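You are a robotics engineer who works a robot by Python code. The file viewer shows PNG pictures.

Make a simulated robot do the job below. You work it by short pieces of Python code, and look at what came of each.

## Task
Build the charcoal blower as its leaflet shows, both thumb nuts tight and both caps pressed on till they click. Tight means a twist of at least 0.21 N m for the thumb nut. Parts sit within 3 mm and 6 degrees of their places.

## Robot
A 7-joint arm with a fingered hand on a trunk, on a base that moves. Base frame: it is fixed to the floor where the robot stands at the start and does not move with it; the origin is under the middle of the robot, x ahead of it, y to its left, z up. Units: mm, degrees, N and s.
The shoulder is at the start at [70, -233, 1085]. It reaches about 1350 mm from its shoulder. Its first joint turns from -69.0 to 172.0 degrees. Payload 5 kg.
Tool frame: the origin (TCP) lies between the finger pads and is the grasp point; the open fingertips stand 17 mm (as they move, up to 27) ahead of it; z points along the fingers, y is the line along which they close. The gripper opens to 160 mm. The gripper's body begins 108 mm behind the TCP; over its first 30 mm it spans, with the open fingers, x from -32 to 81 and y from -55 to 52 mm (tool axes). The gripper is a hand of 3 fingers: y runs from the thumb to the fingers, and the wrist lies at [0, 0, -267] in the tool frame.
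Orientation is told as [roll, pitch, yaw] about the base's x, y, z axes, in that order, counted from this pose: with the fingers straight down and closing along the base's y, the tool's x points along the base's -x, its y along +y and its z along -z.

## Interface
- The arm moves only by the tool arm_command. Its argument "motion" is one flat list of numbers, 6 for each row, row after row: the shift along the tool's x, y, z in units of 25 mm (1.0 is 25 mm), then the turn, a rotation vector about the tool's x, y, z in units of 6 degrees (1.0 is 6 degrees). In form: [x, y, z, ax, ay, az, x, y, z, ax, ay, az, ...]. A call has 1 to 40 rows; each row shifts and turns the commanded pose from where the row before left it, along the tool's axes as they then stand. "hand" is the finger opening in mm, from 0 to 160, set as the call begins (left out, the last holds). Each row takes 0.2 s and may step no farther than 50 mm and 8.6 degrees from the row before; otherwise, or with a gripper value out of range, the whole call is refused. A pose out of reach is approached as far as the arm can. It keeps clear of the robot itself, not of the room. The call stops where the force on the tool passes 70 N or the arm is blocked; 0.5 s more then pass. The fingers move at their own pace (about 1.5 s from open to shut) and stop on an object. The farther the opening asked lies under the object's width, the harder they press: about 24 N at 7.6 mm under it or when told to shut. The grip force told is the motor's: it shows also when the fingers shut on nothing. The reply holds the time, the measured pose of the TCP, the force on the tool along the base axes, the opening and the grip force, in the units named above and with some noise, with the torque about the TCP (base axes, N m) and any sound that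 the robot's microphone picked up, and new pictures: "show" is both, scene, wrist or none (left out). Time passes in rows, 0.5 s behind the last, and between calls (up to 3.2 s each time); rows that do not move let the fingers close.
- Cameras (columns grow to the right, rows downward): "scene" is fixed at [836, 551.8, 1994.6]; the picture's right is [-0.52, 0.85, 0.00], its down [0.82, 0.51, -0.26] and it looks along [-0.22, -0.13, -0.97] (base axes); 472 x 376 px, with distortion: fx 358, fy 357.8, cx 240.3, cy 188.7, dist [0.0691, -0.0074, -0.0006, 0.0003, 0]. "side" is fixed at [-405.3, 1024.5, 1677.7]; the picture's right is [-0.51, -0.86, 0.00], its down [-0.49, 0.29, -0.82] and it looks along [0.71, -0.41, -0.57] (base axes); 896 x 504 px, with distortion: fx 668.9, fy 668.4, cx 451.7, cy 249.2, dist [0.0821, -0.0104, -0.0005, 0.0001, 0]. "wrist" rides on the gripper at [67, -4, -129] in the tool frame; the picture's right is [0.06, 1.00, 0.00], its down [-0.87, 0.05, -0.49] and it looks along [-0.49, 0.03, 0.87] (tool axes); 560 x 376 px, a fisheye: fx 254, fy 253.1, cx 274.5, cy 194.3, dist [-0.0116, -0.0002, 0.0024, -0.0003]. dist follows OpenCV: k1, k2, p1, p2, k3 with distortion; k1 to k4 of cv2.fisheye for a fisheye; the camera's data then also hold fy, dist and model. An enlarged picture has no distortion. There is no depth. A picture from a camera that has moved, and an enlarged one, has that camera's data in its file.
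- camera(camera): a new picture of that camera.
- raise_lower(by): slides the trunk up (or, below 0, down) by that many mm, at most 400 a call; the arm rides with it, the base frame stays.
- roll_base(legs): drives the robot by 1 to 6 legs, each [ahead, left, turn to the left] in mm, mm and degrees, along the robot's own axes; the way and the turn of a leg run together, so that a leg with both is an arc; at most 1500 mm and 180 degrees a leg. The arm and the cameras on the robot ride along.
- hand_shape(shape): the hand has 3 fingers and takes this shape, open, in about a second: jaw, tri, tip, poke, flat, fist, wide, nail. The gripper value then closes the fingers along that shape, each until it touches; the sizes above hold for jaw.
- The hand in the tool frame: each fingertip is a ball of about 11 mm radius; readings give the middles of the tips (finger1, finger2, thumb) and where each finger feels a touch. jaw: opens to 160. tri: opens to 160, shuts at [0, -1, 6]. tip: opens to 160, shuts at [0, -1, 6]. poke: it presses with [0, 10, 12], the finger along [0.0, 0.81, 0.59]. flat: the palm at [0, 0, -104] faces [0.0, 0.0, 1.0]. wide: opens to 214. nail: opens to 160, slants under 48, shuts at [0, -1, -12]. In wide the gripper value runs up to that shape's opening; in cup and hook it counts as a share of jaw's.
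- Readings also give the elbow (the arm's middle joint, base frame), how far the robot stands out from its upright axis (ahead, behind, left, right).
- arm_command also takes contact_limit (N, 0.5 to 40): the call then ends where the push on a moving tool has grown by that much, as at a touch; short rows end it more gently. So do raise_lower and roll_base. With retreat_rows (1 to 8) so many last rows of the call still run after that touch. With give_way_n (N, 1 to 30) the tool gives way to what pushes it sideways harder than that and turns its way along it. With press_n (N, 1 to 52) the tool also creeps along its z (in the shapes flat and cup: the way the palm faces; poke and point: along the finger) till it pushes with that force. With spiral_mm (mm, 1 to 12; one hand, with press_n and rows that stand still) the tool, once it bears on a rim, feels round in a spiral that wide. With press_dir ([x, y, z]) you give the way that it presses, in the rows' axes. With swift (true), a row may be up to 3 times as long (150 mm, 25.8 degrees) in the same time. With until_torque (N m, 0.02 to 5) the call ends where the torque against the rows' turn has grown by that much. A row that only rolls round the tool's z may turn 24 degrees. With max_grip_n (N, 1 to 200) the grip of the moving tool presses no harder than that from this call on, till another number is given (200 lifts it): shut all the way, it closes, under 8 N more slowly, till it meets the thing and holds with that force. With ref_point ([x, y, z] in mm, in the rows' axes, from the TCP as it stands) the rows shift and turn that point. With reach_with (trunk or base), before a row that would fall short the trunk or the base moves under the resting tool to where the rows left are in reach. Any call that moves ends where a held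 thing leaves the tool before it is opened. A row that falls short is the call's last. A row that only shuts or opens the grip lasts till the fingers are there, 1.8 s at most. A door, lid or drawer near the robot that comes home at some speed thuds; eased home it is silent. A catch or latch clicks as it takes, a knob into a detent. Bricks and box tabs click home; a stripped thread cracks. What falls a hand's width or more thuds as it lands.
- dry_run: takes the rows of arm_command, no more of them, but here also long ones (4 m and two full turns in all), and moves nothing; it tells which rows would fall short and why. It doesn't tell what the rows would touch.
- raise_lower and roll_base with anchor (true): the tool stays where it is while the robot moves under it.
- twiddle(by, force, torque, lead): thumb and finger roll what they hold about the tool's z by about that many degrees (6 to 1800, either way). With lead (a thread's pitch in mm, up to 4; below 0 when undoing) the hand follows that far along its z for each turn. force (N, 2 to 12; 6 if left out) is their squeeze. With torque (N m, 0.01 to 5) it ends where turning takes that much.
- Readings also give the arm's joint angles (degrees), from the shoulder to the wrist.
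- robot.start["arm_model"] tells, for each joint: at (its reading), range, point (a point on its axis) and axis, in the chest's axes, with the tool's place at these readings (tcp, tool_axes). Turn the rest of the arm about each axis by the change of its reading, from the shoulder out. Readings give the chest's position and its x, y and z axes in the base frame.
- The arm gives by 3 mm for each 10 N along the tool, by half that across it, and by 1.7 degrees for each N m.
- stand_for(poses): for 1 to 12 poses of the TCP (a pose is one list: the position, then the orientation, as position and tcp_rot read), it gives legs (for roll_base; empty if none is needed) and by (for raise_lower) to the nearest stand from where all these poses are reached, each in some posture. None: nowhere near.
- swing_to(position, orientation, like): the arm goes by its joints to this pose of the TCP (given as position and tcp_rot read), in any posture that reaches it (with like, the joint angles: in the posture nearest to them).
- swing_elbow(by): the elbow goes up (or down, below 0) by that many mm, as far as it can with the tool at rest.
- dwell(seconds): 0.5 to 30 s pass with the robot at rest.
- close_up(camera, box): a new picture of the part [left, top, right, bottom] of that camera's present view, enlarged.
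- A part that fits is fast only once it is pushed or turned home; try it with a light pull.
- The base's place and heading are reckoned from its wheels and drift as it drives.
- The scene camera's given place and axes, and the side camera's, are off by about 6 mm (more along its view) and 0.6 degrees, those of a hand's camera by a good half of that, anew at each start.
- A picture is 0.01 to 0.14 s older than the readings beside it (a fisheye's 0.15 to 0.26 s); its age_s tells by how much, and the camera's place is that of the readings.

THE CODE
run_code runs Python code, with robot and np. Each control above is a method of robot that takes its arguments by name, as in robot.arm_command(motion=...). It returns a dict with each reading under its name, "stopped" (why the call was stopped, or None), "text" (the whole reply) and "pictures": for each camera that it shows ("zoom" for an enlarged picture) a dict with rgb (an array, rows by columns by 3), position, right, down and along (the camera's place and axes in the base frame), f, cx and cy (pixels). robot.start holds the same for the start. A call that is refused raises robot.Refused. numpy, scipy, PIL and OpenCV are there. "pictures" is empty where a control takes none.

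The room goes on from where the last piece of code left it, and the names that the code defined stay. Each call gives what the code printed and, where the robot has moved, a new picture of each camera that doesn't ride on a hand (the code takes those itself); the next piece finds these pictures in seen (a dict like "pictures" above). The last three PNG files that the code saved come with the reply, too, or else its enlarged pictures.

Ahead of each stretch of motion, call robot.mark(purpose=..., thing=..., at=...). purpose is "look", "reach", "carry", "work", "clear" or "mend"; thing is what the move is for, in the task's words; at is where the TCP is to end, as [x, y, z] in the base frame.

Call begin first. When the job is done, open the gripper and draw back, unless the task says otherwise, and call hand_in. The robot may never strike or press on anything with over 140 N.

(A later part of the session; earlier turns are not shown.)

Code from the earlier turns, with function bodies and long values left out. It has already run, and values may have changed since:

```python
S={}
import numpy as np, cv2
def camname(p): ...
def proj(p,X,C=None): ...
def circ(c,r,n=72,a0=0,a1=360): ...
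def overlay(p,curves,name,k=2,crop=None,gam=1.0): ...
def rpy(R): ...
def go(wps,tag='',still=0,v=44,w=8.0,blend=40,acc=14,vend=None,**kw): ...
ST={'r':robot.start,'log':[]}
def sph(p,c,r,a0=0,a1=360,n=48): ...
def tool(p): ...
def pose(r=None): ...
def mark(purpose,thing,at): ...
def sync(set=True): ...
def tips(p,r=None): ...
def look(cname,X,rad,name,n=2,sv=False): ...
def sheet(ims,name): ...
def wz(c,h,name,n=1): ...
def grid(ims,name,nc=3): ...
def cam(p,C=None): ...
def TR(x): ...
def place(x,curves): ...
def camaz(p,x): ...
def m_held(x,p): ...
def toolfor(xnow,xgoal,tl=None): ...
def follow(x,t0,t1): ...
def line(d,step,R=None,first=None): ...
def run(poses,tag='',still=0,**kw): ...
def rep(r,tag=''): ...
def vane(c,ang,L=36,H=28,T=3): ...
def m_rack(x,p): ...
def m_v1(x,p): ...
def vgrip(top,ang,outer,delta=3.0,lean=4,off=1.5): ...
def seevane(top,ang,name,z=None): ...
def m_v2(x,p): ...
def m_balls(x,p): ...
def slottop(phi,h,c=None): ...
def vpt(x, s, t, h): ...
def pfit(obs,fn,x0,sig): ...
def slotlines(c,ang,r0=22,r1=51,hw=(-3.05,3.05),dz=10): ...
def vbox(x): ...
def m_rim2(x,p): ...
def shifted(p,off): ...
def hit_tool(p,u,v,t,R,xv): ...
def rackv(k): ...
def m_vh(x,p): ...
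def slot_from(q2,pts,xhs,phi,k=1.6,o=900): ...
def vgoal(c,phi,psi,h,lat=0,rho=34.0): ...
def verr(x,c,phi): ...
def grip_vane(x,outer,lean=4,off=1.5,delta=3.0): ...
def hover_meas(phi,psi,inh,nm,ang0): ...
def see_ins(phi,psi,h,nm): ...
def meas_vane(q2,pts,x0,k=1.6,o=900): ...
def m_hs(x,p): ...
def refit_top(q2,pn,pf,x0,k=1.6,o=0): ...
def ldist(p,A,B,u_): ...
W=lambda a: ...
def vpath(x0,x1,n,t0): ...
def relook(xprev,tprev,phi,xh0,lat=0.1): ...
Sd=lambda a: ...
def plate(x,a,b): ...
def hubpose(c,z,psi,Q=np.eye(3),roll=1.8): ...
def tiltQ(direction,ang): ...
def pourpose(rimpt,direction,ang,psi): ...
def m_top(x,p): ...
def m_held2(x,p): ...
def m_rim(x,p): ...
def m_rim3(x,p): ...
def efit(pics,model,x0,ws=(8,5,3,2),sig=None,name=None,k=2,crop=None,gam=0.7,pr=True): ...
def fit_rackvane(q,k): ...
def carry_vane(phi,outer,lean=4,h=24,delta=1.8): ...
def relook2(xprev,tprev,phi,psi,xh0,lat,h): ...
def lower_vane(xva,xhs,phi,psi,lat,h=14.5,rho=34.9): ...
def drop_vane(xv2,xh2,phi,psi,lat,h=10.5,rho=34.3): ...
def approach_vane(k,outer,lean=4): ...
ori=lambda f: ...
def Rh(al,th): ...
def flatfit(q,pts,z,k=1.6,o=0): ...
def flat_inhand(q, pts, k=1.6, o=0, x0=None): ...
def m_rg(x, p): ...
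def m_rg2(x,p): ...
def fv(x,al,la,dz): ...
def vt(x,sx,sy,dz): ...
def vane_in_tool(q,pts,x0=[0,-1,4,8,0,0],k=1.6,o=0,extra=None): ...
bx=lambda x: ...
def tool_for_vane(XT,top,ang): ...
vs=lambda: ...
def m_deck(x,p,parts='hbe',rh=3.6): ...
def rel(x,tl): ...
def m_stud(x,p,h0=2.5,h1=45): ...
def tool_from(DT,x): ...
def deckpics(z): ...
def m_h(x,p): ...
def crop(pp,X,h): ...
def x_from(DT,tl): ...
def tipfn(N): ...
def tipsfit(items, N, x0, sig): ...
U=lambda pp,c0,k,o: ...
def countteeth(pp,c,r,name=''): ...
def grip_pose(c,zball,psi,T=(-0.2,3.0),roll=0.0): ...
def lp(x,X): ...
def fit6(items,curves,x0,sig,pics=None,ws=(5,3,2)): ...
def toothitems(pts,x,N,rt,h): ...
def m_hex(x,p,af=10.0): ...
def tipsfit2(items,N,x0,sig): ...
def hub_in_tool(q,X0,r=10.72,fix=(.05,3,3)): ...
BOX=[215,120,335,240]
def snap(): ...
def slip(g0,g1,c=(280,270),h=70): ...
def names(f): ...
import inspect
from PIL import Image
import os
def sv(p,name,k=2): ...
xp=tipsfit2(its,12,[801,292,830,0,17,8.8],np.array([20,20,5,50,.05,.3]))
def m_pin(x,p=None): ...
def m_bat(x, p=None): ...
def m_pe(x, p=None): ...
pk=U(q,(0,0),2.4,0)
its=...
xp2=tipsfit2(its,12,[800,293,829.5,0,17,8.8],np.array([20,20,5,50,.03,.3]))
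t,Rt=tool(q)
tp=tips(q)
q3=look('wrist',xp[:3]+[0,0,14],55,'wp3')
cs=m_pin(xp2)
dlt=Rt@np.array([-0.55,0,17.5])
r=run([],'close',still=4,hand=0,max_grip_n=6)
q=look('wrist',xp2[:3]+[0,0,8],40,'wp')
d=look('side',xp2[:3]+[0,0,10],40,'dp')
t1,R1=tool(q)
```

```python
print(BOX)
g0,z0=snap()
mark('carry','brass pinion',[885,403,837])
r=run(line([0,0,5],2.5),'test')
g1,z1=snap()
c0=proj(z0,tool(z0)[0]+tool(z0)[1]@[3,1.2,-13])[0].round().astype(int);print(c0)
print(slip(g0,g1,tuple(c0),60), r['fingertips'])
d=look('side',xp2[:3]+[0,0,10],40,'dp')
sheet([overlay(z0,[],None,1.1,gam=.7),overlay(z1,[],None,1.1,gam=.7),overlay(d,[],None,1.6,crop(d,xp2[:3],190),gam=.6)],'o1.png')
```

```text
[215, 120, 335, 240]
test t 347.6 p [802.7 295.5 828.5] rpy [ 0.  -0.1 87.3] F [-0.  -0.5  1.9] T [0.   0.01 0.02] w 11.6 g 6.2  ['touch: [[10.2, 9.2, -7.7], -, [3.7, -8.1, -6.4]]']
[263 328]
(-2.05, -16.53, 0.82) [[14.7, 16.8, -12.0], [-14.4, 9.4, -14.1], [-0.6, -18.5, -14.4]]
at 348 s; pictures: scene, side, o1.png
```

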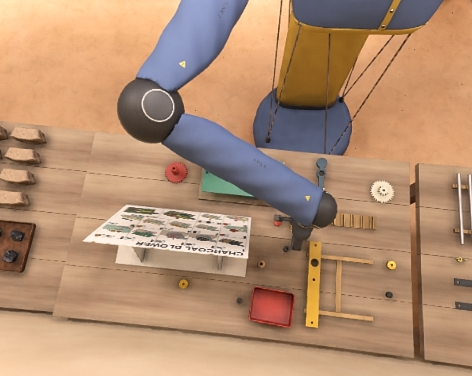

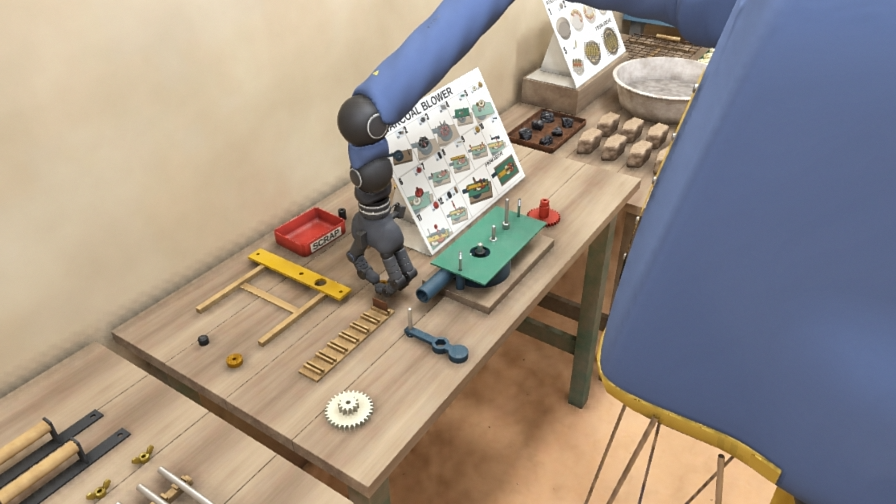

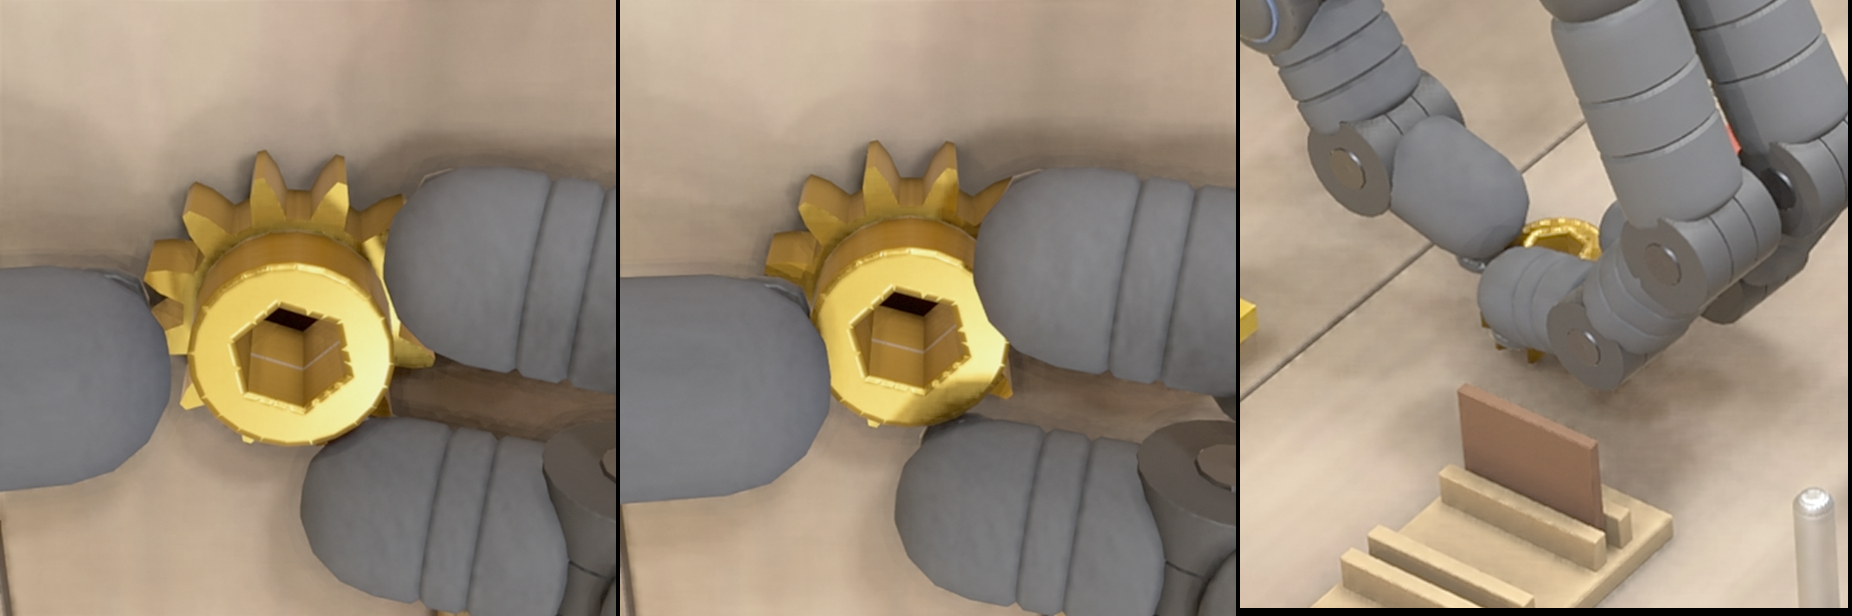

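```python
for i,r_ in enumerate(ST['log']):
    if r_['t']>262:
        p,R=pose(r_)
        ex=[l for l in r_['text'].split('\n') if l.startswith(('touch','mean'))]
        print(i,r_['t'],r_.get('shape'),p.round(1),rpy(R).round(0),'F',np.round(r_['contact_force'][2],1),'w',r_['grip_width'],'g',r_['grasp_force'],r_['fingertips'],ex,(r_['stopped'] or '')[:20])
```

```text
116 265.3 jaw [656.8  96.5 942.5] [ 0. -0. 90.] F -3.8 w 122.1 g 15.9 [[15.2, 70.3, 6.7], [-15.0, 69.4, 6.8], [-0.7, -74.5, 5.3]] ['mean force: [-0.22, -0.07, -3.76]', 'touch: [[14.7, 61.5, 6.2], [-14.8, 62.4, 7.1], [0.0, -66.1, 4.6]]'] 
117 267.5 jaw [658.3  94.8 929.9] [ 0. -0. 90.] F -2.8 w 122.0 g 16.0 [[15.2, 70.3, 6.7], [-15.0, 69.4, 6.8], [-0.7, -74.5, 5.3]] ['mean force: [-0.29, -0.04, -3.78]', 'touch: [[14.5, 61.4, 6.5], [-14.9, 61.7, 7.4], [0.1, -66.4, 5.2]]'] 
118 271.0 jaw [659.7  95.9 889.4] [ 0. -0. 90.] F -2.7 w 121.7 g 16.3 [[15.2, 70.3, 6.7], [-15.0, 69.4, 6.8], [-0.7, -74.5, 5.3]] ['mean force: [0.19, -0.77, -0.64]', 'touch: [[15.3, 62.5, 7.7], [-15.2, 61.3, 5.9], [-0.2, -65.3, 4.9]]'] stopped in row 15: t
119 274.1 jaw [667.7 125.2 983.3] [ 0. -0. 90.] F -0.6 w 137.4 g 0.0 [[13.9, 79.3, 6.9], [-14.8, 79.1, 6.2], [0.2, -81.9, 4.7]] [] 
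120 277.2 jaw [935.5 287.8 864.9] [-0. -0. 87.] F -0.7 w 26.5 g 0.0 [[15.5, 23.6, 7.2], [-13.9, 24.4, 6.3], [0.3, -25.0, 5.4]] ['mean force: [0.3, -0.42, -0.2]'] 
121 278.4 jaw [936.9 288.1 843.7] [-0.  0. 87.] F 0.3 w 26.5 g 0.2 [[15.5, 23.6, 7.2], [-13.9, 24.4, 6.3], [0.3, -25.0, 5.4]] [] 
122 279.8 jaw [936.7 288.8 844.5] [-0.  0. 87.] F 2.5 w 9.6 g 8.7 [[14.3, 13.4, 5.5], [-15.3, 13.0, 5.8], [-1.1, -17.1, 4.8]] ['mean force: [0.03, -0.06, 1.27]', 'touch: [[11.6, 9.8, 12.9], [-11.3, 9.4, 12.6], [0.0, -9.0, 7.1]]'] 
123 281.2 jaw [936.9 288.9 857.9] [-0.  0. 87.] F -1.2 w 0.0 g 6.0 [[14.6, 7.6, 6.1], [-14.8, 8.5, 5.8], [0.8, -9.8, 5.3]] [] stopped in row 5: th
124 282.8 jaw [935.9 288.  901.7] [ 0. -0. 72.] F 0.6 w 0.0 g 9.1 [[14.7, 4.5, 4.8], [-14.8, 4.9, 5.1], [-0.2, -6.7, 2.7]] [] 
125 283.7 nail [935.9 288.  901.4] [ 0. -0. 72.] F -0.1 w 159.9 g 0.2 [[14.5, 85.1, 9.1], [-15.6, 83.8, 8.7], [-0.1, -89.0, 6.7]] [] 
126 288.9 nail [936.6 288.3 847.9] [ 0. -0. 72.] F 0.2 w 29.2 g 0.1 [[15.4, 24.5, -12.1], [-15.1, 25.6, -11.5], [-0.2, -27.5, -12.9]] ['mean force: [0.37, 0.22, 0.01]'] 
127 290.4 nail [938.6 289.7 823.4] [ 0. -0. 73.] F -0.2 w 28.4 g 0.1 [[15.4, 24.5, -12.1], [-15.1, 25.6, -11.5], [0.1, -26.3, -13.3]] [] 
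128 291.7 nail [938.4 289.6 823.8] [ 0. -0. 73.] F 0.7 w 20.0 g 8.3 [[14.7, 19.7, -10.3], [-14.9, 20.3, -12.3], [0.4, -22.8, -12.8]] ['mean force: [0.0, -0.16, 0.38]', 'touch: [[10.8, 13.9, -2.0], [-12.3, 14.0, -2.1], [0.2, -14.8, -2.2]]'] 
129 293.8 nail [937.8 288.3 870. ] [ 0. -0. 73.] F -1.3 w 19.8 g 7.6 [[14.7, 19.7, -10.3], [-15.2, 21.7, -10.9], [0.4, -22.8, -12.8]] ['mean force: [0.14, -0.07, -0.7]', 'touch: [[11.6, 14.4, -1.8], [-12.4, 14.5, -0.9], [1.0, -14.9, -2.1]]'] 
130 296.5 nail [718.9 186.  974.8] [-0. -1. 98.] F -0.2 w 5.7 g 0.0 [[14.9, 12.5, -11.5], [-15.0, 13.1, -12.1], [-0.6, -15.3, -12.8]] [] stopped in row 12: t
131 301.1 nail [760.  177.8 887.8] [ 9. -0.  0.] F -0.4 w 128.4 g 0.1 [[15.6, 75.1, 6.0], [-14.9, 75.2, 6.0], [0.2, -76.9, 4.9]] ['mean force: [0.62, -0.16, -0.51]'] 
132 303.1 nail [757.8 177.8 868. ] [ 9. -0.  0.] F 0.7 w 128.4 g 0.1 [[15.6, 75.1, 6.0], [-14.9, 75.2, 6.0], [0.2, -76.9, 4.9]] ['touch: [-, -, [0.8, -86.0, 16.3]]'] stopped in row 7: th
133 305.8 nail [760.7 241.1 867.4] [ 9. -0.  0.] F 3.5 w 129.3 g 0.0 [[15.6, 75.1, 6.0], [-14.9, 75.2, 6.0], [0.2, -76.9, 4.9]] ['touch: [-, -, [0.3, -85.6, 17.1]]'] 
134 309.6 nail [798.5 382.3 867.2] [ 9. -0.  0.] F 2.1 w 129.2 g 0.1 [[15.6, 75.1, 6.0], [-14.9, 75.2, 6.0], [0.2, -76.9, 4.9]] ['touch: [-, -, [0.1, -85.1, 15.7]]'] 
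135 310.3 nail [798.9 383.1 881.6] [9. 0. 0.] F -0.6 w 129.0 g 0.1 [[15.6, 75.1, 6.0], [-14.9, 75.2, 6.0], [0.2, -76.9, 4.9]] [] 
136 314.2 nail [796.7 291.4 840.4] [ 2. -0. 95.] F -0.2 w 35.9 g 0.1 [[14.1, 28.3, -11.3], [-14.7, 27.9, -12.2], [0.5, -29.7, -13.8]] ['mean force: [0.36, -0.02, 0.43]'] 
137 315.6 nail [797.7 295.  819.1] [ 2. -0. 95.] F 3.5 w 35.8 g 0.2 [[14.1, 28.3, -11.3], [-14.7, 27.9, -12.2], [-0.4, -28.0, -14.1]] ['touch: [-, -, [0.1, -29.6, -1.7]]'] 
138 316.8 nail [799.3 297.2 818.6] [ 2. -0. 95.] F 4.5 w 34.7 g 0.1 [[14.1, 28.3, -11.3], [-14.7, 27.9, -12.2], [0.1, -29.2, -13.0]] ['mean force: [0.7, -0.58, 4.3]', 'touch: [-, -, [-0.2, -29.0, -1.9]]'] 
139 318.6 nail [798.4 296.1 819.9] [ 2. -0. 95.] F 4.2 w 22.5 g 5.3 [[15.3, 21.7, -11.7], [-14.6, 20.2, -11.5], [0.3, -24.9, -14.3]] ['mean force: [0.09, 0.28, 3.4]', 'touch: [[12.8, 13.4, -9.7], [-9.7, 13.2, -6.7], [1.1, -18.0, -7.0]]'] 
140 319.8 nail [798.6 294.7 826.4] [ 2. -0. 95.] F 1.1 w 20.8 g 5.6 [[14.5, 20.2, -11.8], [-14.6, 20.2, -11.5], [1.1, -23.2, -13.2]] ['touch: [[12.7, 13.0, -0.6], [-11.7, 12.6, -1.5], [2.7, -15.8, -1.8]]'] 
141 320.8 nail [798.5 294.6 826.5] [ 2. -0. 95.] F 1.7 w 20.8 g 6.0 [[14.5, 20.2, -11.8], [-14.6, 20.2, -11.5], [1.1, -23.2, -13.2]] ['mean force: [0.08, 0.09, 0.97]', 'touch: [[12.8, 13.1, -1.2], [-11.0, 13.9, -2.6], [1.9, -16.6, -2.5]]'] 
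142 321.8 nail [797.5 295.3 825.3] [-0. -0. 95.] F 6.7 w 17.4 g 5.7 [[14.7, 17.9, -12.3], [-15.2, 16.8, -14.6], [0.1, -23.8, -12.6]] ['touch: [[11.7, 13.7, -2.4], [-10.9, 10.6, -5.1], [-1.2, -15.1, -2.4]]'] 
143 322.7 nail [799.3 294.8 826.1] [-0. -0. 95.] F 6.5 w 14.8 g 18.3 [[14.9, 16.8, -10.4], [-14.9, 15.8, -13.4], [-0.5, -21.8, -12.5]] ['mean force: [-0.75, -0.67, 6.78]', 'touch: [[12.7, 12.4, -1.9], [-10.0, 9.0, -4.5], [-0.5, -14.5, -1.7]]'] 
144 324.4 nail [798.1 295.3 833.1] [-0.  0. 95.] F 0.1 w 0.1 g 17.7 [[14.8, 5.2, -15.3], [-14.7, 4.3, -15.1], [0.7, -8.0, -16.8]] [] stopped in row 5: th
145 325.4 nail [798.1 295.3 833.5] [-0.  0. 95.] F 2.4 w 0.1 g 17.9 [[15.6, 3.3, -12.5], [-15.0, 4.4, -12.7], [0.1, -7.6, -15.8]] ['mean force: [0.09, 0.13, 0.7]'] 
146 327.1 nail [796.1 292.1 920.7] [-0.  0. 95.] F 0.4 w 0.1 g 18.1 [[15.2, 3.9, -12.3], [-15.0, 4.4, -12.7], [-0.3, -6.8, -14.6]] [] 
147 328.0 jaw [796.  292.1 920.2] [-0.  0. 95.] F -0.4 w 159.3 g 0.1 [[15.0, 87.1, 8.2], [-15.2, 86.7, 8.0], [-0.2, -90.4, 5.6]] [] 
148 333.4 jaw [800.4 294.5 862.8] [-0. -0. 90.] F -0.2 w 29.0 g 0.1 [[15.3, 25.7, 6.7], [-14.6, 25.5, 6.2], [0.4, -27.0, 5.2]] ['mean force: [0.04, 0.01, -0.25]'] 
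149 334.6 jaw [799.9 303.6 843.3] [-0. -0. 89.] F -0.2 w 29.0 g 0.0 [[15.3, 25.7, 6.7], [-14.6, 25.5, 6.2], [0.4, -27.0, 5.2]] [] 
150 336.3 jaw [800.3 302.9 843.2] [-0. -0. 89.] F 2.5 w 10.9 g 6.9 [[14.8, 20.2, 5.6], [-15.5, 7.8, 5.0], [-0.1, -17.4, 5.7]] ['mean force: [0.06, 0.03, 1.41]', 'touch: [[11.6, 17.1, 14.8], -, [4.1, -9.6, 8.2]]'] 
151 338.0 jaw [800.3 303.9 851.2] [-0. -0. 89.] F 1.1 w 6.8 g 6.4 [[14.3, 14.3, 3.8], [-14.5, 5.2, 4.8], [-0.6, -10.8, 2.8]] ['touch: [[9.6, 10.5, 15.5], -, [1.3, -7.1, 11.8]]'] 
152 339.0 jaw [800.3 304.  851.6] [-0. -0. 89.] F 2.3 w 3.4 g 4.1 [[15.5, 15.0, 5.4], [-14.5, 5.2, 4.8], [-0.6, -10.8, 2.8]] ['mean force: [0.19, -0.13, 1.22]', 'touch: [[12.4, 8.8, 14.6], -, [1.6, -6.9, 13.0]]'] 
153 340.0 jaw [801.6 303.7 866.3] [-0. -0. 89.] F -0.1 w 0.0 g 3.8 [[15.2, 10.0, 6.7], [-15.1, 7.3, 5.7], [-0.5, -8.1, 5.1]] [] stopped in row 3: th
154 340.9 nail [801.6 303.4 865.6] [-0. -0. 89.] F 0.4 w 159.6 g 0.0 [[14.9, 81.4, 10.2], [-15.1, 85.7, 8.7], [0.0, -86.1, 7.7]] [] 
155 343.8 nail [801.2 293.1 842. ] [ 0. -0. 87.] F 0.3 w 28.5 g 0.1 [[15.3, 25.2, -12.0], [-15.3, 24.9, -10.8], [0.6, -25.9, -12.3]] [] 
156 345.1 nail [802.8 295.  824.1] [ 0. -0. 87.] F -0.4 w 28.4 g 0.1 [[15.3, 25.2, -12.0], [-15.3, 24.9, -10.8], [0.6, -25.9, -12.3]] [] 
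157 346.6 nail [802.8 294.8 824.4] [ 0. -0. 87.] F 1.8 w 17.0 g 5.8 [[15.2, 19.8, -12.2], [-14.8, 14.4, -11.5], [0.2, -23.4, -13.0]] ['mean force: [-0.12, 0.02, 1.22]', 'touch: [[13.8, 14.1, -2.4], [-9.9, 8.3, -2.8], [0.8, -15.2, -2.1]]'] 
158 347.6 nail [802.7 295.5 828.5] [ 0. -0. 87.] F 1.9 w 11.6 g 6.2 [[14.7, 16.8, -12.0], [-14.4, 9.4, -14.1], [-0.6, -18.5, -14.4]] ['touch: [[10.2, 9.2, -7.7], -, [3.7, -8.1, -6.4]]']
at 348 s; pictures: none, as the robot has not moved
```

```python
mark('mend','brass pinion',ST['cmd'][0])
r=run([],'open',still=2,hand=29)
print(r['fingertips'])
t,Rt=sync(False)
q=look('wrist',t+Rt@[3,1,-4],25,'wp')
overlay(q,[],'o1.png',2.4,gam=.7);
```

```text
open t 349.2 p [802.7 295.6 828.4] rpy [ 0.  -0.1 87.3] F [-0.1  0.6  0.4] T [ 0.03  0.04 -0.01] w 27.7 g 0.1  ['mean force: [-0.11, 0.07, 0.46]']
[[15.7, 25.4, -12.2], [-15.1, 24.1, -11.5], [-0.2, -26.2, -12.3]]
true [802.1 294.1 829.3] [ 0.02 -0.11 87.2 ] -cmd [ 1.1  1.7 -0. ] -read [-0.6 -1.5  0.9]
at 349 s; pictures: scene, side, o1.png
```

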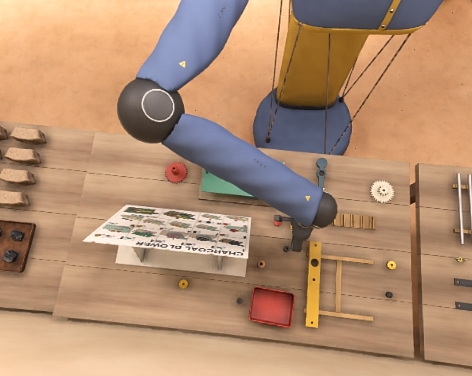

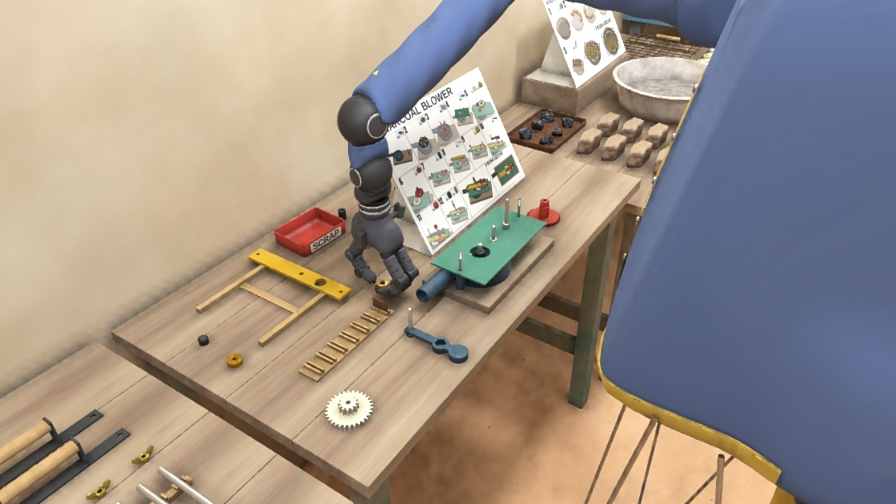

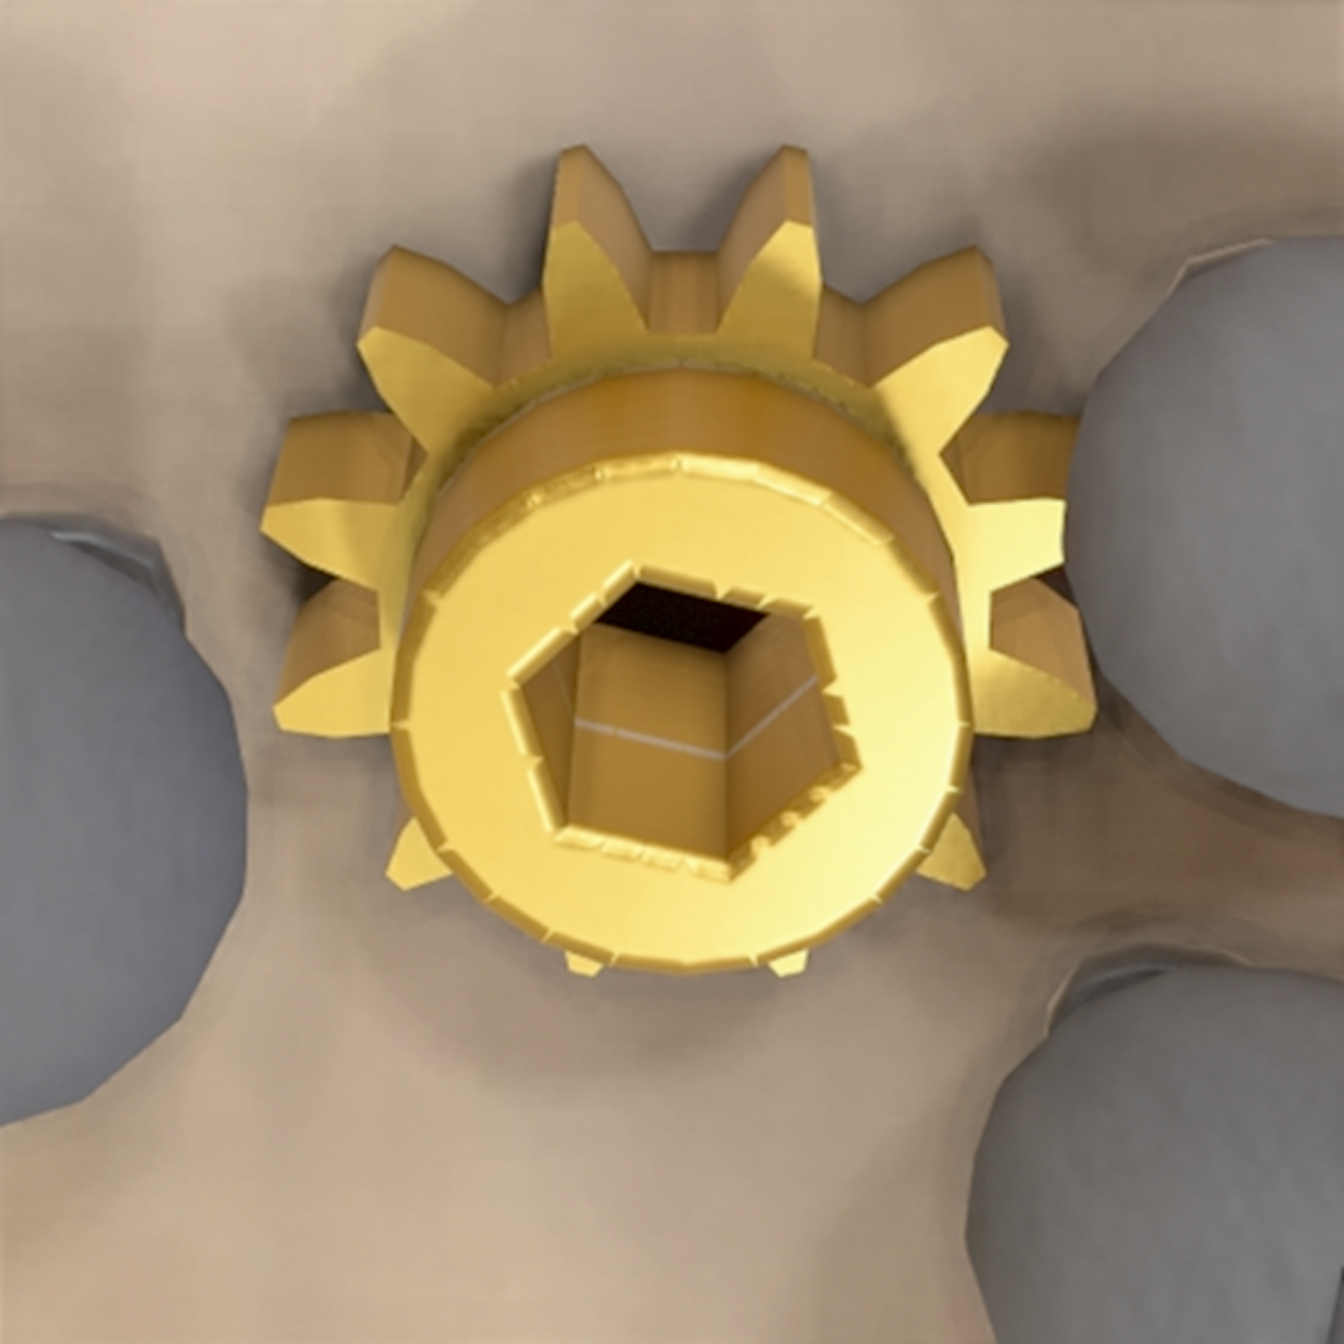

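```python
pk=U(q,(0,0),2.4,0)
its=[pk(*t) for t in [(566,224),(799,224),(368,336),(997,336),(265,518),(279,718),(1093,718),(394,881),(977,881),(582,971),(790,971)]]+[pk(*t,1) for t in [(573,147),(794,147),(385,253),(983,253)]]
xp3=tipsfit2(its,12,[800,291,829.5,0,17,8.8],np.array([20,20,5,50,.03,.3]))
t,Rt=tool(q); print('in tool',(xp3[:3]-t)@Rt, t, 'p=',(xp3[3]-(rpy(Rt)[2]-90))%30)
print([k for k in S.keys()])
import glob; print(sorted(os.listdir('pics'))[-40:])
```

```text
tips [800.67 290.5  829.22  16.03  17.     8.92] 0.9
in tool [3.66580139 1.25270757 0.10334775] [802.10112428 294.09903367 829.33486136] p= 18.83465323216512
['s_house', 's_imp', 's_rack', 's_deck', 's_small', 's_crank', 'c_house', 'c_imp', 'c_rack', 'c_deck', 'c_small', 's_gear', 's_hand', 'c_hand', 'c_nut2', 'c_leaf', 'p0', 'w0_a', 'w0_b', 'w1_imp', 'w1_red', 's1_hand', 'w2_imp', 'w2_red', 'w2_tips', 'w3', 's3', 'w4', 's4', 'w5', 's5', 'w5b', 'w5c', 'w5d', 'w5_bd', 'w5_red', 'w5_sB', 'w5_cr', 'w5_cp', 'w5_be', 'w6', 's6', 'w7', 'w8', 'w9', 's9', 'w10', 's10', 'c10', 'w11', 's11', 'w12', 's12', 'w13', 'w13b', 's13', 'w14', 'w14b', 's14', 'w15', 'w15b', 's15', 'w16', 's16', 'wv4', 'w17', 'w17b', 'wl', 'wlb', 'sd', 'wd', 'wv3', 'w18', 'w18b', 'w18x', 'w18xb', 'wm', 'wmb', 'sm', 'cm', 'wm2', 'sm2', 'wm2a', 'wn', 'wn2', 'sn2', 'cn2', 'wf', 'sf', 'fall33', 'fall27', 'wo', 'wp', 'sp', 'sq', 'wq', 'w5r', 's5r', 'w6r', 'w7r', 'wv2', 'w19', 'w19b', 'wv1', 'w20', 'w20b', 'wv0', 'h5', 'h5b', 'sr', 's_flat', 'c_flat', 's_gear2', 'c_gear2', 'wg', 'sg', 'wr', 'wz', 'sz', 'h6', 'h6b', 's_deck2', 'c_deck2', 'wk', 's_v6', 'c_v6', 'sk', 's_stA', 'c_stA', 's_stB', 'c_stB', 's_hA', 'c_hA', 's_hB', 'c_hB', 'wkb', 's_w', 'c_w', 's_p', 'c_p', 'c_bin', 's_sh', 'c_pf', 's_pf', 'w_pf', 'cp', 'cp2', 'wp0', 'a.png', 'b.png',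 'wp2', 'sp2', 'wb', 'sb', 'db', 'dp', 'wp3']
['979_scene.json', '979_scene.png', '979_side.json', '979_side.png', '980_wrist.json', '980_wrist.png', '982_wrist.json', '982_wrist.png', '983_zoom.json', '983_zoom.png', '984_zoom.json', '984_zoom.png', '986_zoom.json', '986_zoom.png', '987_wrist.json', '987_wrist.png', '988_zoom.json', '988_zoom.png', '989_zoom.json', '989_zoom.png', '990_zoom.json', '990_zoom.png', '991_zoom.json', '991_zoom.png', '992_scene.json', '992_scene.png', '992_side.json', '992_side.png', '994_zoom.json', '994_zoom.png', '996_zoom.json', '996_zoom.png', '997_zoom.json', '997_zoom.png', '998_zoom.json', '998_zoom.png', '999_scene.json', '999_scene.png', '999_side.json', '999_side.png']
at 349 s; pictures: none, as the robot has not moved
```

```python
import json
fs=sorted(glob.glob('pics/*_zoom.json'),key=lambda f:int(f.split('/')[1].split('_')[0]))
print(json.load(open(fs[-1])).keys())
out=[]
for f in fs:
    n=int(f.split('/')[1].split('_')[0])
    if n<800: continue
    j=json.load(open(f))
    if camname(j)=='wrist':
        tt=tool(j)[0]
        if abs(tt[0]-938)<6 and abs(tt[1]-288)<6: out.append(f);print(f,tt.round(1),rpy(tool(j)[1]).round(1),round(j['f']))
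```

```text
dict_keys(['position', 'right', 'down', 'along', 'f', 'cx', 'cy', 'age_s'])
pics/831_zoom.json [936.3 287.  865.3] [-0.2 -0.2 86.7] 1274
pics/832_zoom.json [936.3 287.  865.3] [-0.2 -0.2 86.7] 1274
pics/839_zoom.json [936.3 287.6 843.2] [-0.2  0.2 86.7] 1130
pics/840_zoom.json [936.3 287.6 843.2] [-0.2  0.2 86.7] 1130
pics/847_zoom.json [937.9 288.3 858.8] [-0.3  0.2 86.7] 1380
pics/848_zoom.json [937.9 288.3 858.8] [-0.3  0.2 86.7] 1380
pics/857_zoom.json [936.3 285.8 848. ] [ 0.1 -0.1 71.6] 1169
pics/858_zoom.json [936.3 285.8 848. ] [ 0.1 -0.1 71.6] 1169
pics/865_zoom.json [937.3 286.9 824.3] [ 0.2 -0.1 73. ] 1001
pics/866_zoom.json [937.3 286.9 824.3] [ 0.2 -0.1 73. ] 1001
pics/873_zoom.json [937.9 289.1 869.8] [ 0.2 -0.2 73. ] 1253
pics/874_zoom.json [937.9 289.1 869.8] [ 0.2 -0.2 73. ] 1253
at 349 s; pictures: none, as the robot has not moved
```

```python
def loadp(n):
    j=json.load(open(f'pics/{n}_zoom.json')); j['rgb']=np.array(Image.open(f'pics/{n}_zoom.png').convert('RGB')); return j
A_,B_=loadp(865),loadp(873)
cA=crop(A_,tool(A_)[0]+tool(A_)[1]@[0,0,-6],170); cB=crop(B_,tool(B_)[0]+tool(B_)[1]@[0,0,-6],212)
print(cA,cB)
sheet([overlay(A_,[],None,2.8,cA,.7),overlay(B_,[],None,2.24,cB,.7)],'o1.png')
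```

```text
(102, 89, 442, 429) (50, 68, 474, 492)
at 349 s; pictures: o1.png
```

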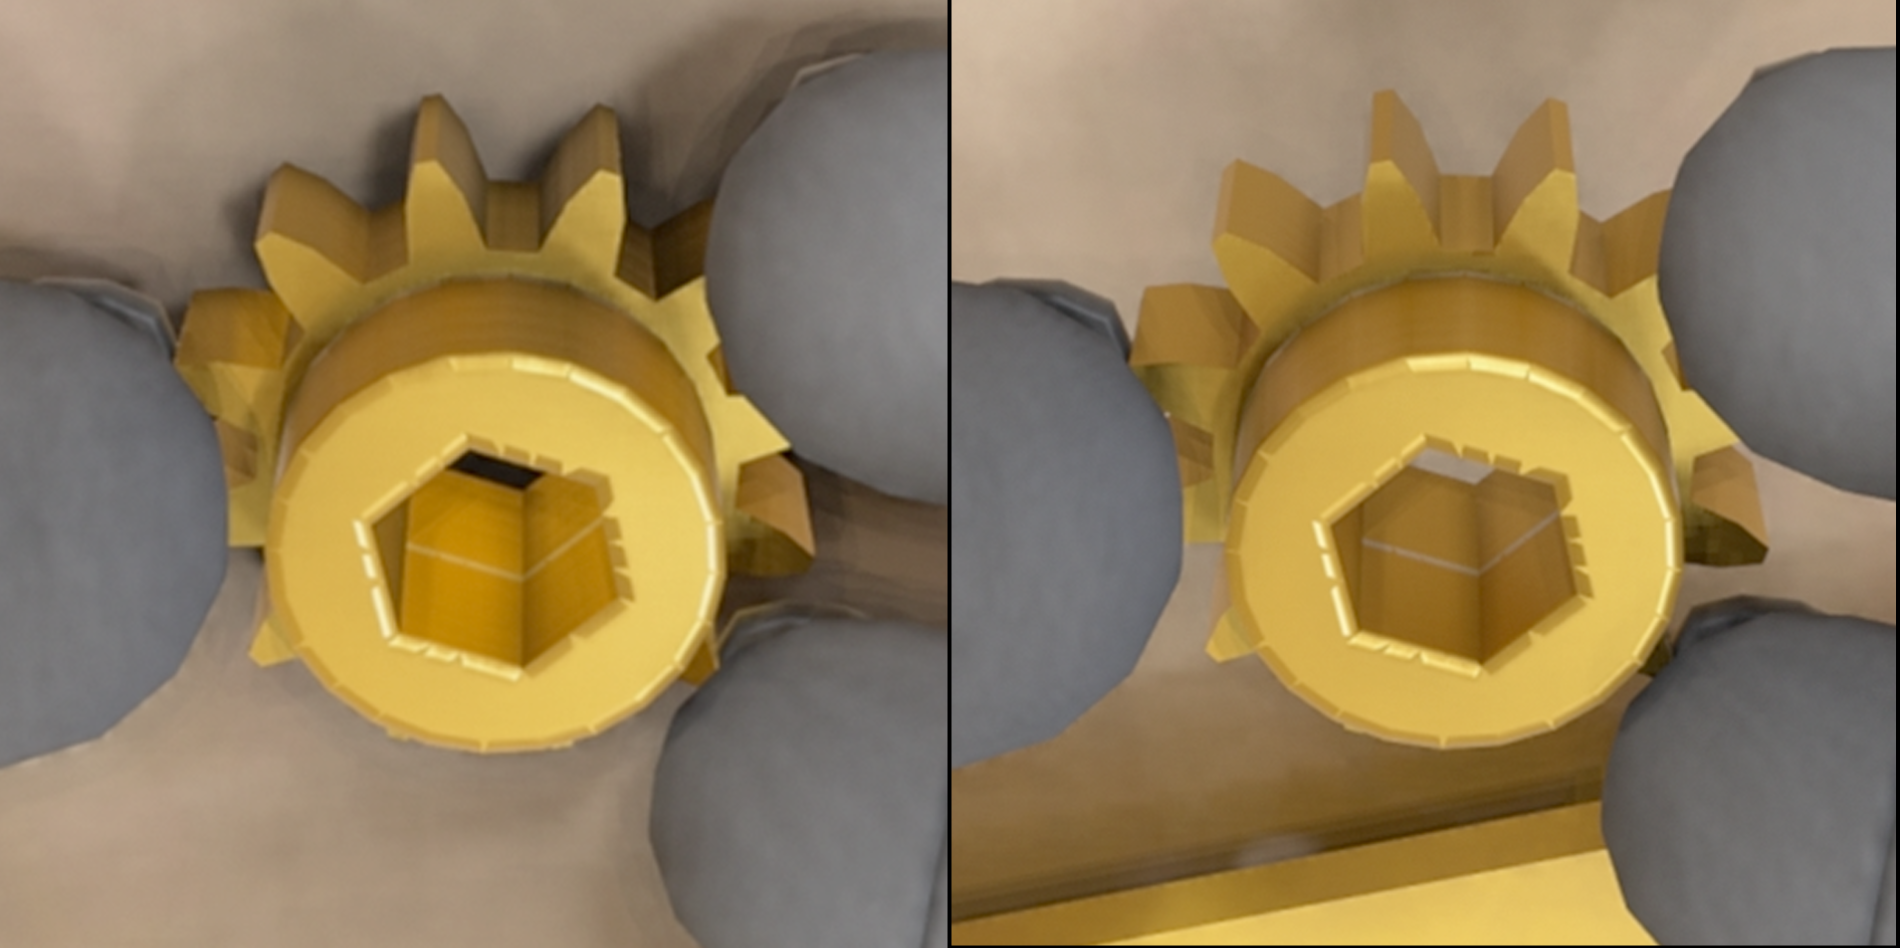

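```python
def m_hub(x,p=None): return place(x,[circ([0,0,8.2],10.75,40,0,360)])
for pp,c_,k_,o_,top,lo in ((A_,cA,2.8,0,[(427,166),(609,173),(260,240),(181,364),(256,660),(812,548)],[(430,96),(604,106),(280,168)]),(B_,cB,2.24,951,[(1381,163),(1562,174),(1217,243),(1212,655),(1765,541)],[(1383,91),(1557,100),(1232,165)])):
    pk=U(pp,c_[:2],k_,o_); its=[pk(*a_) for a_ in top]+[pk(*a_,1) for a_ in lo]
    tt,RR=tool(pp); x0=tt+RR@[0,1.5,-4.5]
    x=tipsfit2(its,12,[*x0,0,17,8.9],np.array([20,20,5,50,.03,.1]))
    print('  in tool',((x[:3]-tt)@RR).round(2),'p',((x[3]-(rpy(RR)[2]-90))%30).round(1))
    x6=fit6(toothitems(its,x,12,17,8.9),m_hub,[*x[:4],0,0],[5,5,5,5,5,5],[pp])
    print('  in tool',((x6[:3]-tt)@RR).round(2))
```

```text
tips [936.66 288.4  826.56  28.48  17.     8.89] 3.0
  in tool [-1.25  1.04 -2.29] p 15.5
edges med 0.94
fit6 [936.61 288.22 827.05  28.25  -1.39  -0.12] [-0.7 -0.6 -0.1  0.6  2.1  0.  -2.5  4.5  1.9 -2.8 -0.8  3.7  0.2 -0.8 -0.  -1.  -0.7 -0.6]
  in tool [-1.06  1.04 -2.77]
tips [937.   290.71 871.79  29.05  17.     8.98] 4.9
  in tool [-1.33  1.3  -1.95] p 16.0
edges med 0.91
fit6 [936.89 290.39 872.49  28.57  -2.68  -0.92] [-0.9  1.   0.6 -0.7  0.9 -0.8  2.1 -1.9 -0.   4.2 -1.1 -0.  -1.1 -0.7 -1.8 -0.2]
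  in tool [-0.98  1.32 -2.66]
at 349 s; pictures: none, as the robot has not moved
```

```python
def pin_local():
    prof=np.array([[12.6,1.85],[13.3,1.88],[14.0,1.85],[14.7,1.68],[15.3,1.45],[15.9,1.18],[16.5,.82]])
    L=[]
    for i in range(12):
        a_=np.radians(30*i);d=np.array([np.cos(a_),np.sin(a_),0]);n=np.array([-d[1],d[0],0])
        for s in(1,-1): L.append(prof[:,:1]*d+s*prof[:,1:]*n)
    return L
PL=pin_local()
def vis_pin(x,p,balls):
    pos=cam(p)[0];t_,R_=TR(x);idx=[]
    for i,c in enumerate(place(x,PL)):
        ok=True
        for X in c[[0,3,6]]:
            dd=pos-X;dd/=np.linalg.norm(dd)
            for bc,br in balls:
                w_=bc-X
                if np.linalg.norm(w_-(w_@dd)*dd)<br+.7: ok=False
            Xl=(X-t_)@R_;dl=dd@R_
            for s in np.linspace(0,8.7/dl[2],6):
                if np.linalg.norm((Xl+s*dl)[:2])<11.3: ok=False
        if ok: idx.append(i)
    return idx
def fitpin(p,x0,ft,tilt=0.01,name=None):
    tt,RR=tool(p);balls=[(tt+RR@np.array(a_),r_) for a_,r_ in zip(ft,(10.5,10.5,11.7))]
    idx=vis_pin(x0,p,balls)
    def mod(x,pp): return place(x,[PL[i] for i in idx]+[circ([0,0,8.0],10.75,40)])
    x=efit([p],mod,x0,ws=(5,3,2),sig=[5,5,5,5,tilt,tilt],pr=False)
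    print('fit',x.round(2),'tool',((x[:3]-tt)@RR).round(2),'p',((x[3]-(rpy(RR)[2]-90))%30).round(1),len(idx))
    return x,overlay(p,mod(x,p),None,2.0*1300/p['f'],crop(p,x[:3],int(170*p['f']/1001)),.7)
x1,i1=fitpin(q,np.r_[xp3[:4],0,0],ST['r']['fingertips'])
x2,i2=fitpin(A_,[936.66,288.3,827.5,28.4,0,0],ST['log'][128]['fingertips'])
x3,i3=fitpin(B_,[937,290.5,872.8,28.8,0,0],ST['log'][129]['fingertips'])
tt,RR=tool(z0);x4,i4=fitpin(z0,[*(tt+RR@[3.3,1.2,-4.5]),15,0,0],ST['log'][157]['fingertips'])
sheet([i1,i2],'o1.png');sheet([i3,i4],'o2.png')
```

```text
fit [800.69 291.53 827.22  16.03   0.     0.  ] tool [2.64 1.28 2.11] p 18.8 12
fit [936.57 288.21 828.06  27.93   0.     0.  ] tool [-1.04  1.08 -3.79] p 15.0 7
fit [936.8  290.97 872.65  28.91  -0.     0.  ] tool [-1.51  1.57 -2.81] p 15.9 7
fit [799.98 290.66 830.79  11.86   0.    -0.  ] tool [ 3.72  1.09 -5.29] p 14.7 8
at 349 s; pictures: o1.png, o2.png
```

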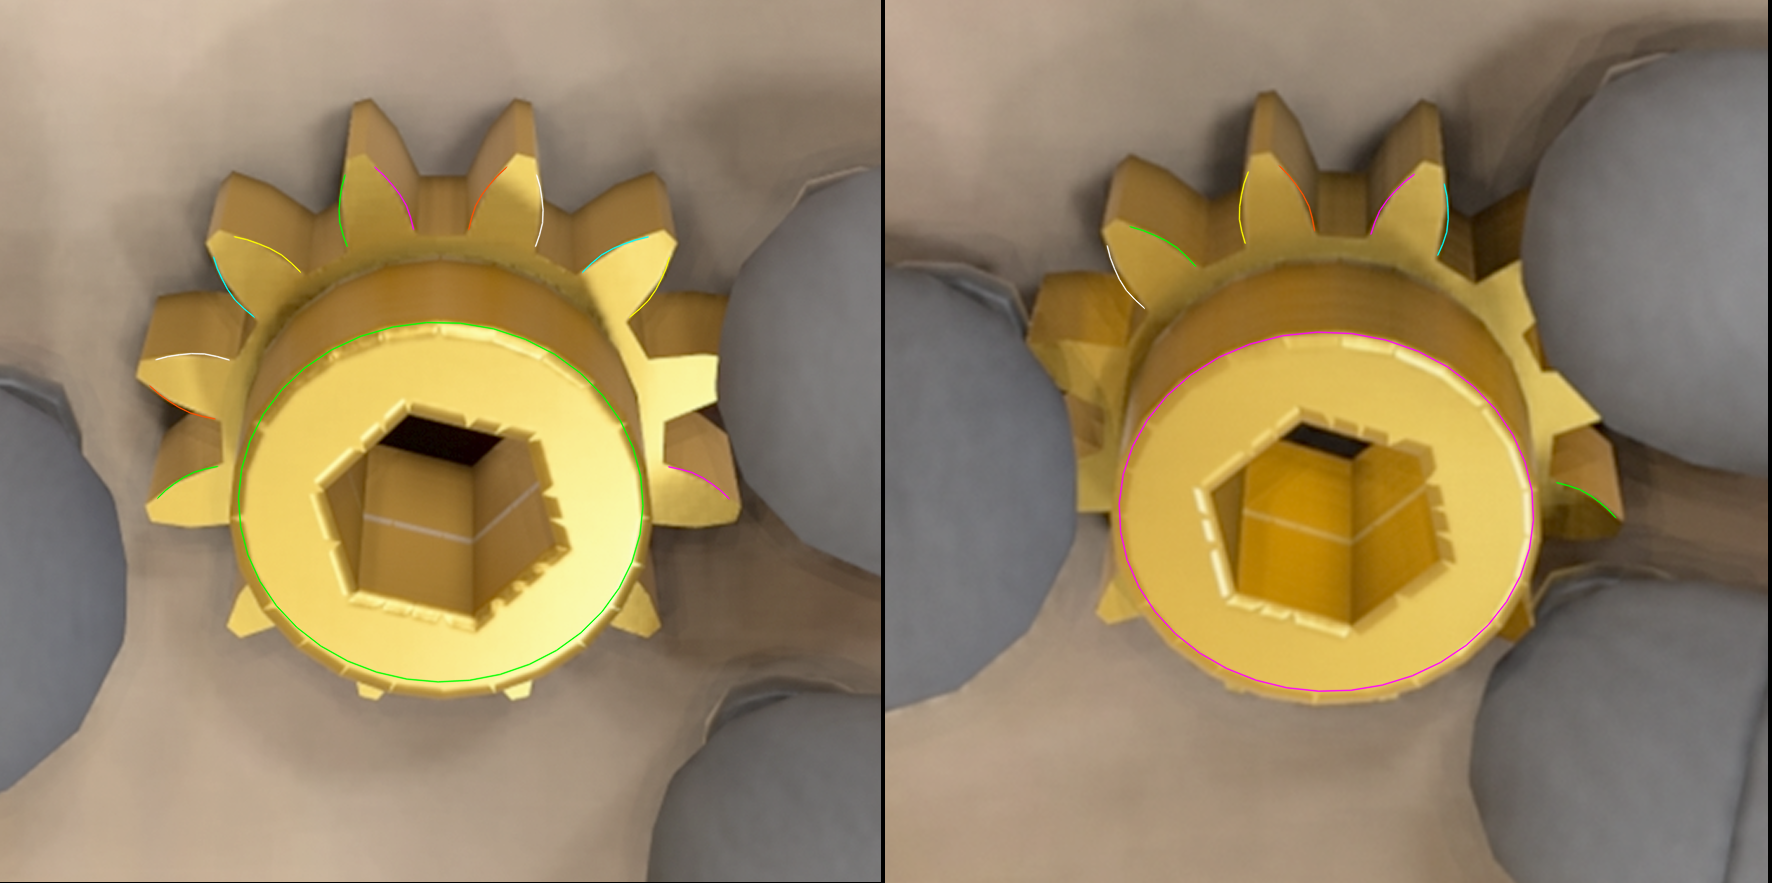

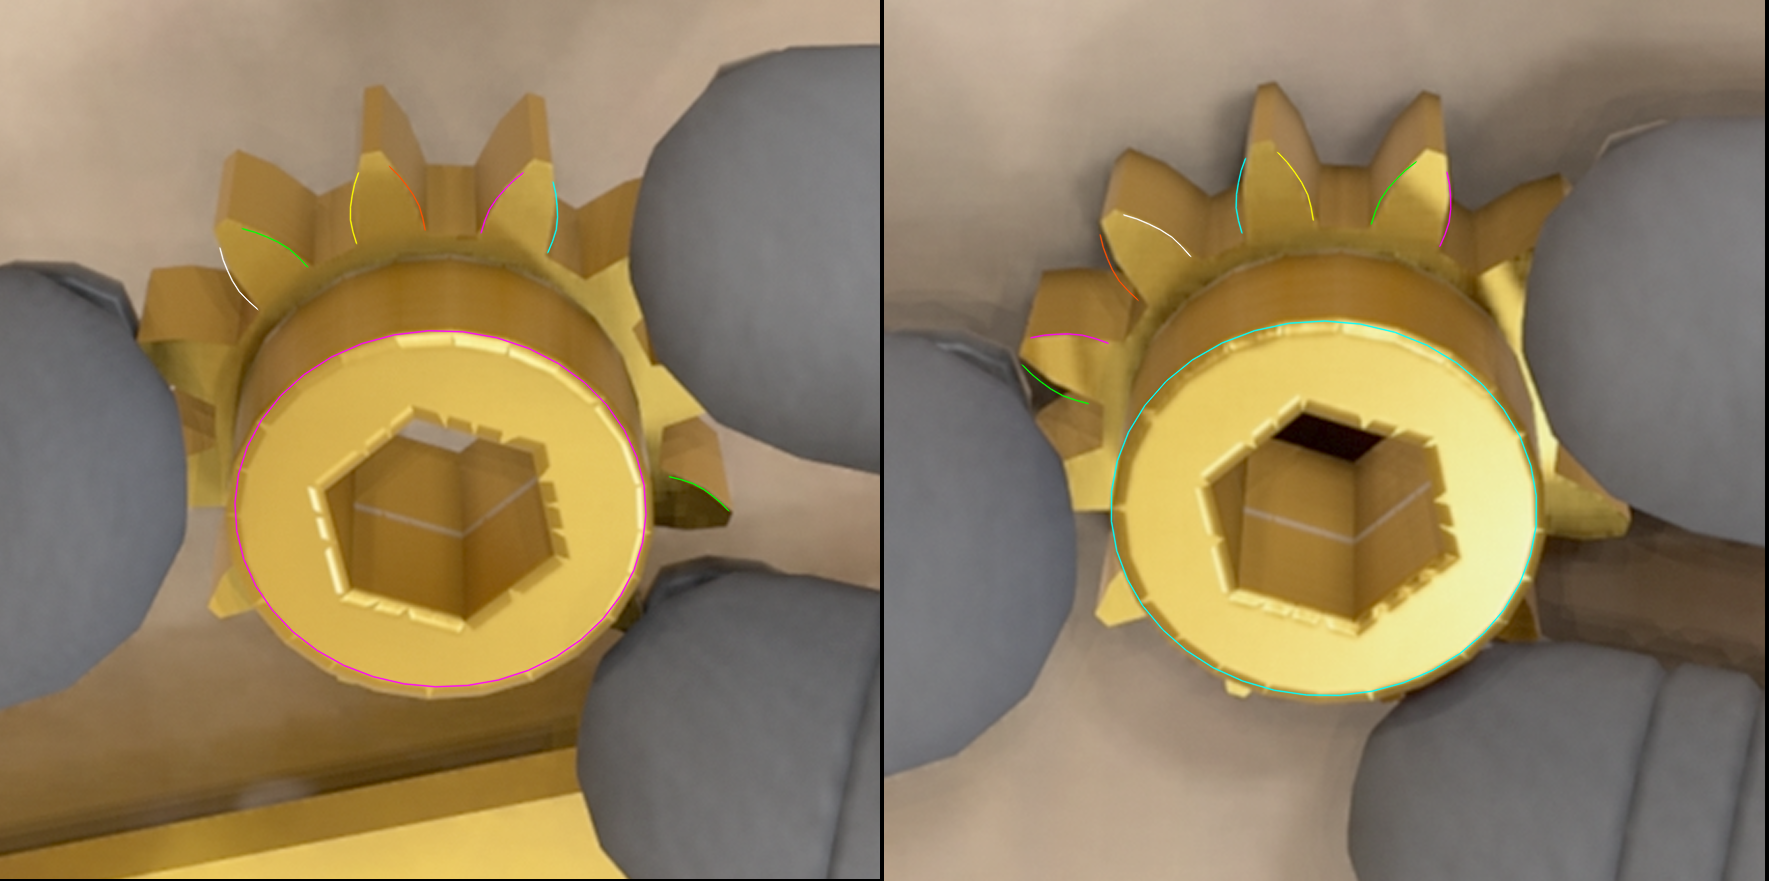

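```python
wb=look('wrist',[884,410,833],70,'wb')
xb=efit([wb],lambda x,p:[c[:14] for c in m_bat([x[0],0,832.5,12])],[884.],ws=(6,4,3),sig=[5])
overlay(wb,m_bat([xb[0],0,832.5,12])+[circ([xb[0],403,832.5],17)],'o1.png',1.8,gam=.7); print(tool(wb)[0])
```

```text
fit [884.74] n 26 med 0.21 inl 1.0
[802.10112428 294.09903367 829.33486136]
at 349 s; pictures: o1.png
```

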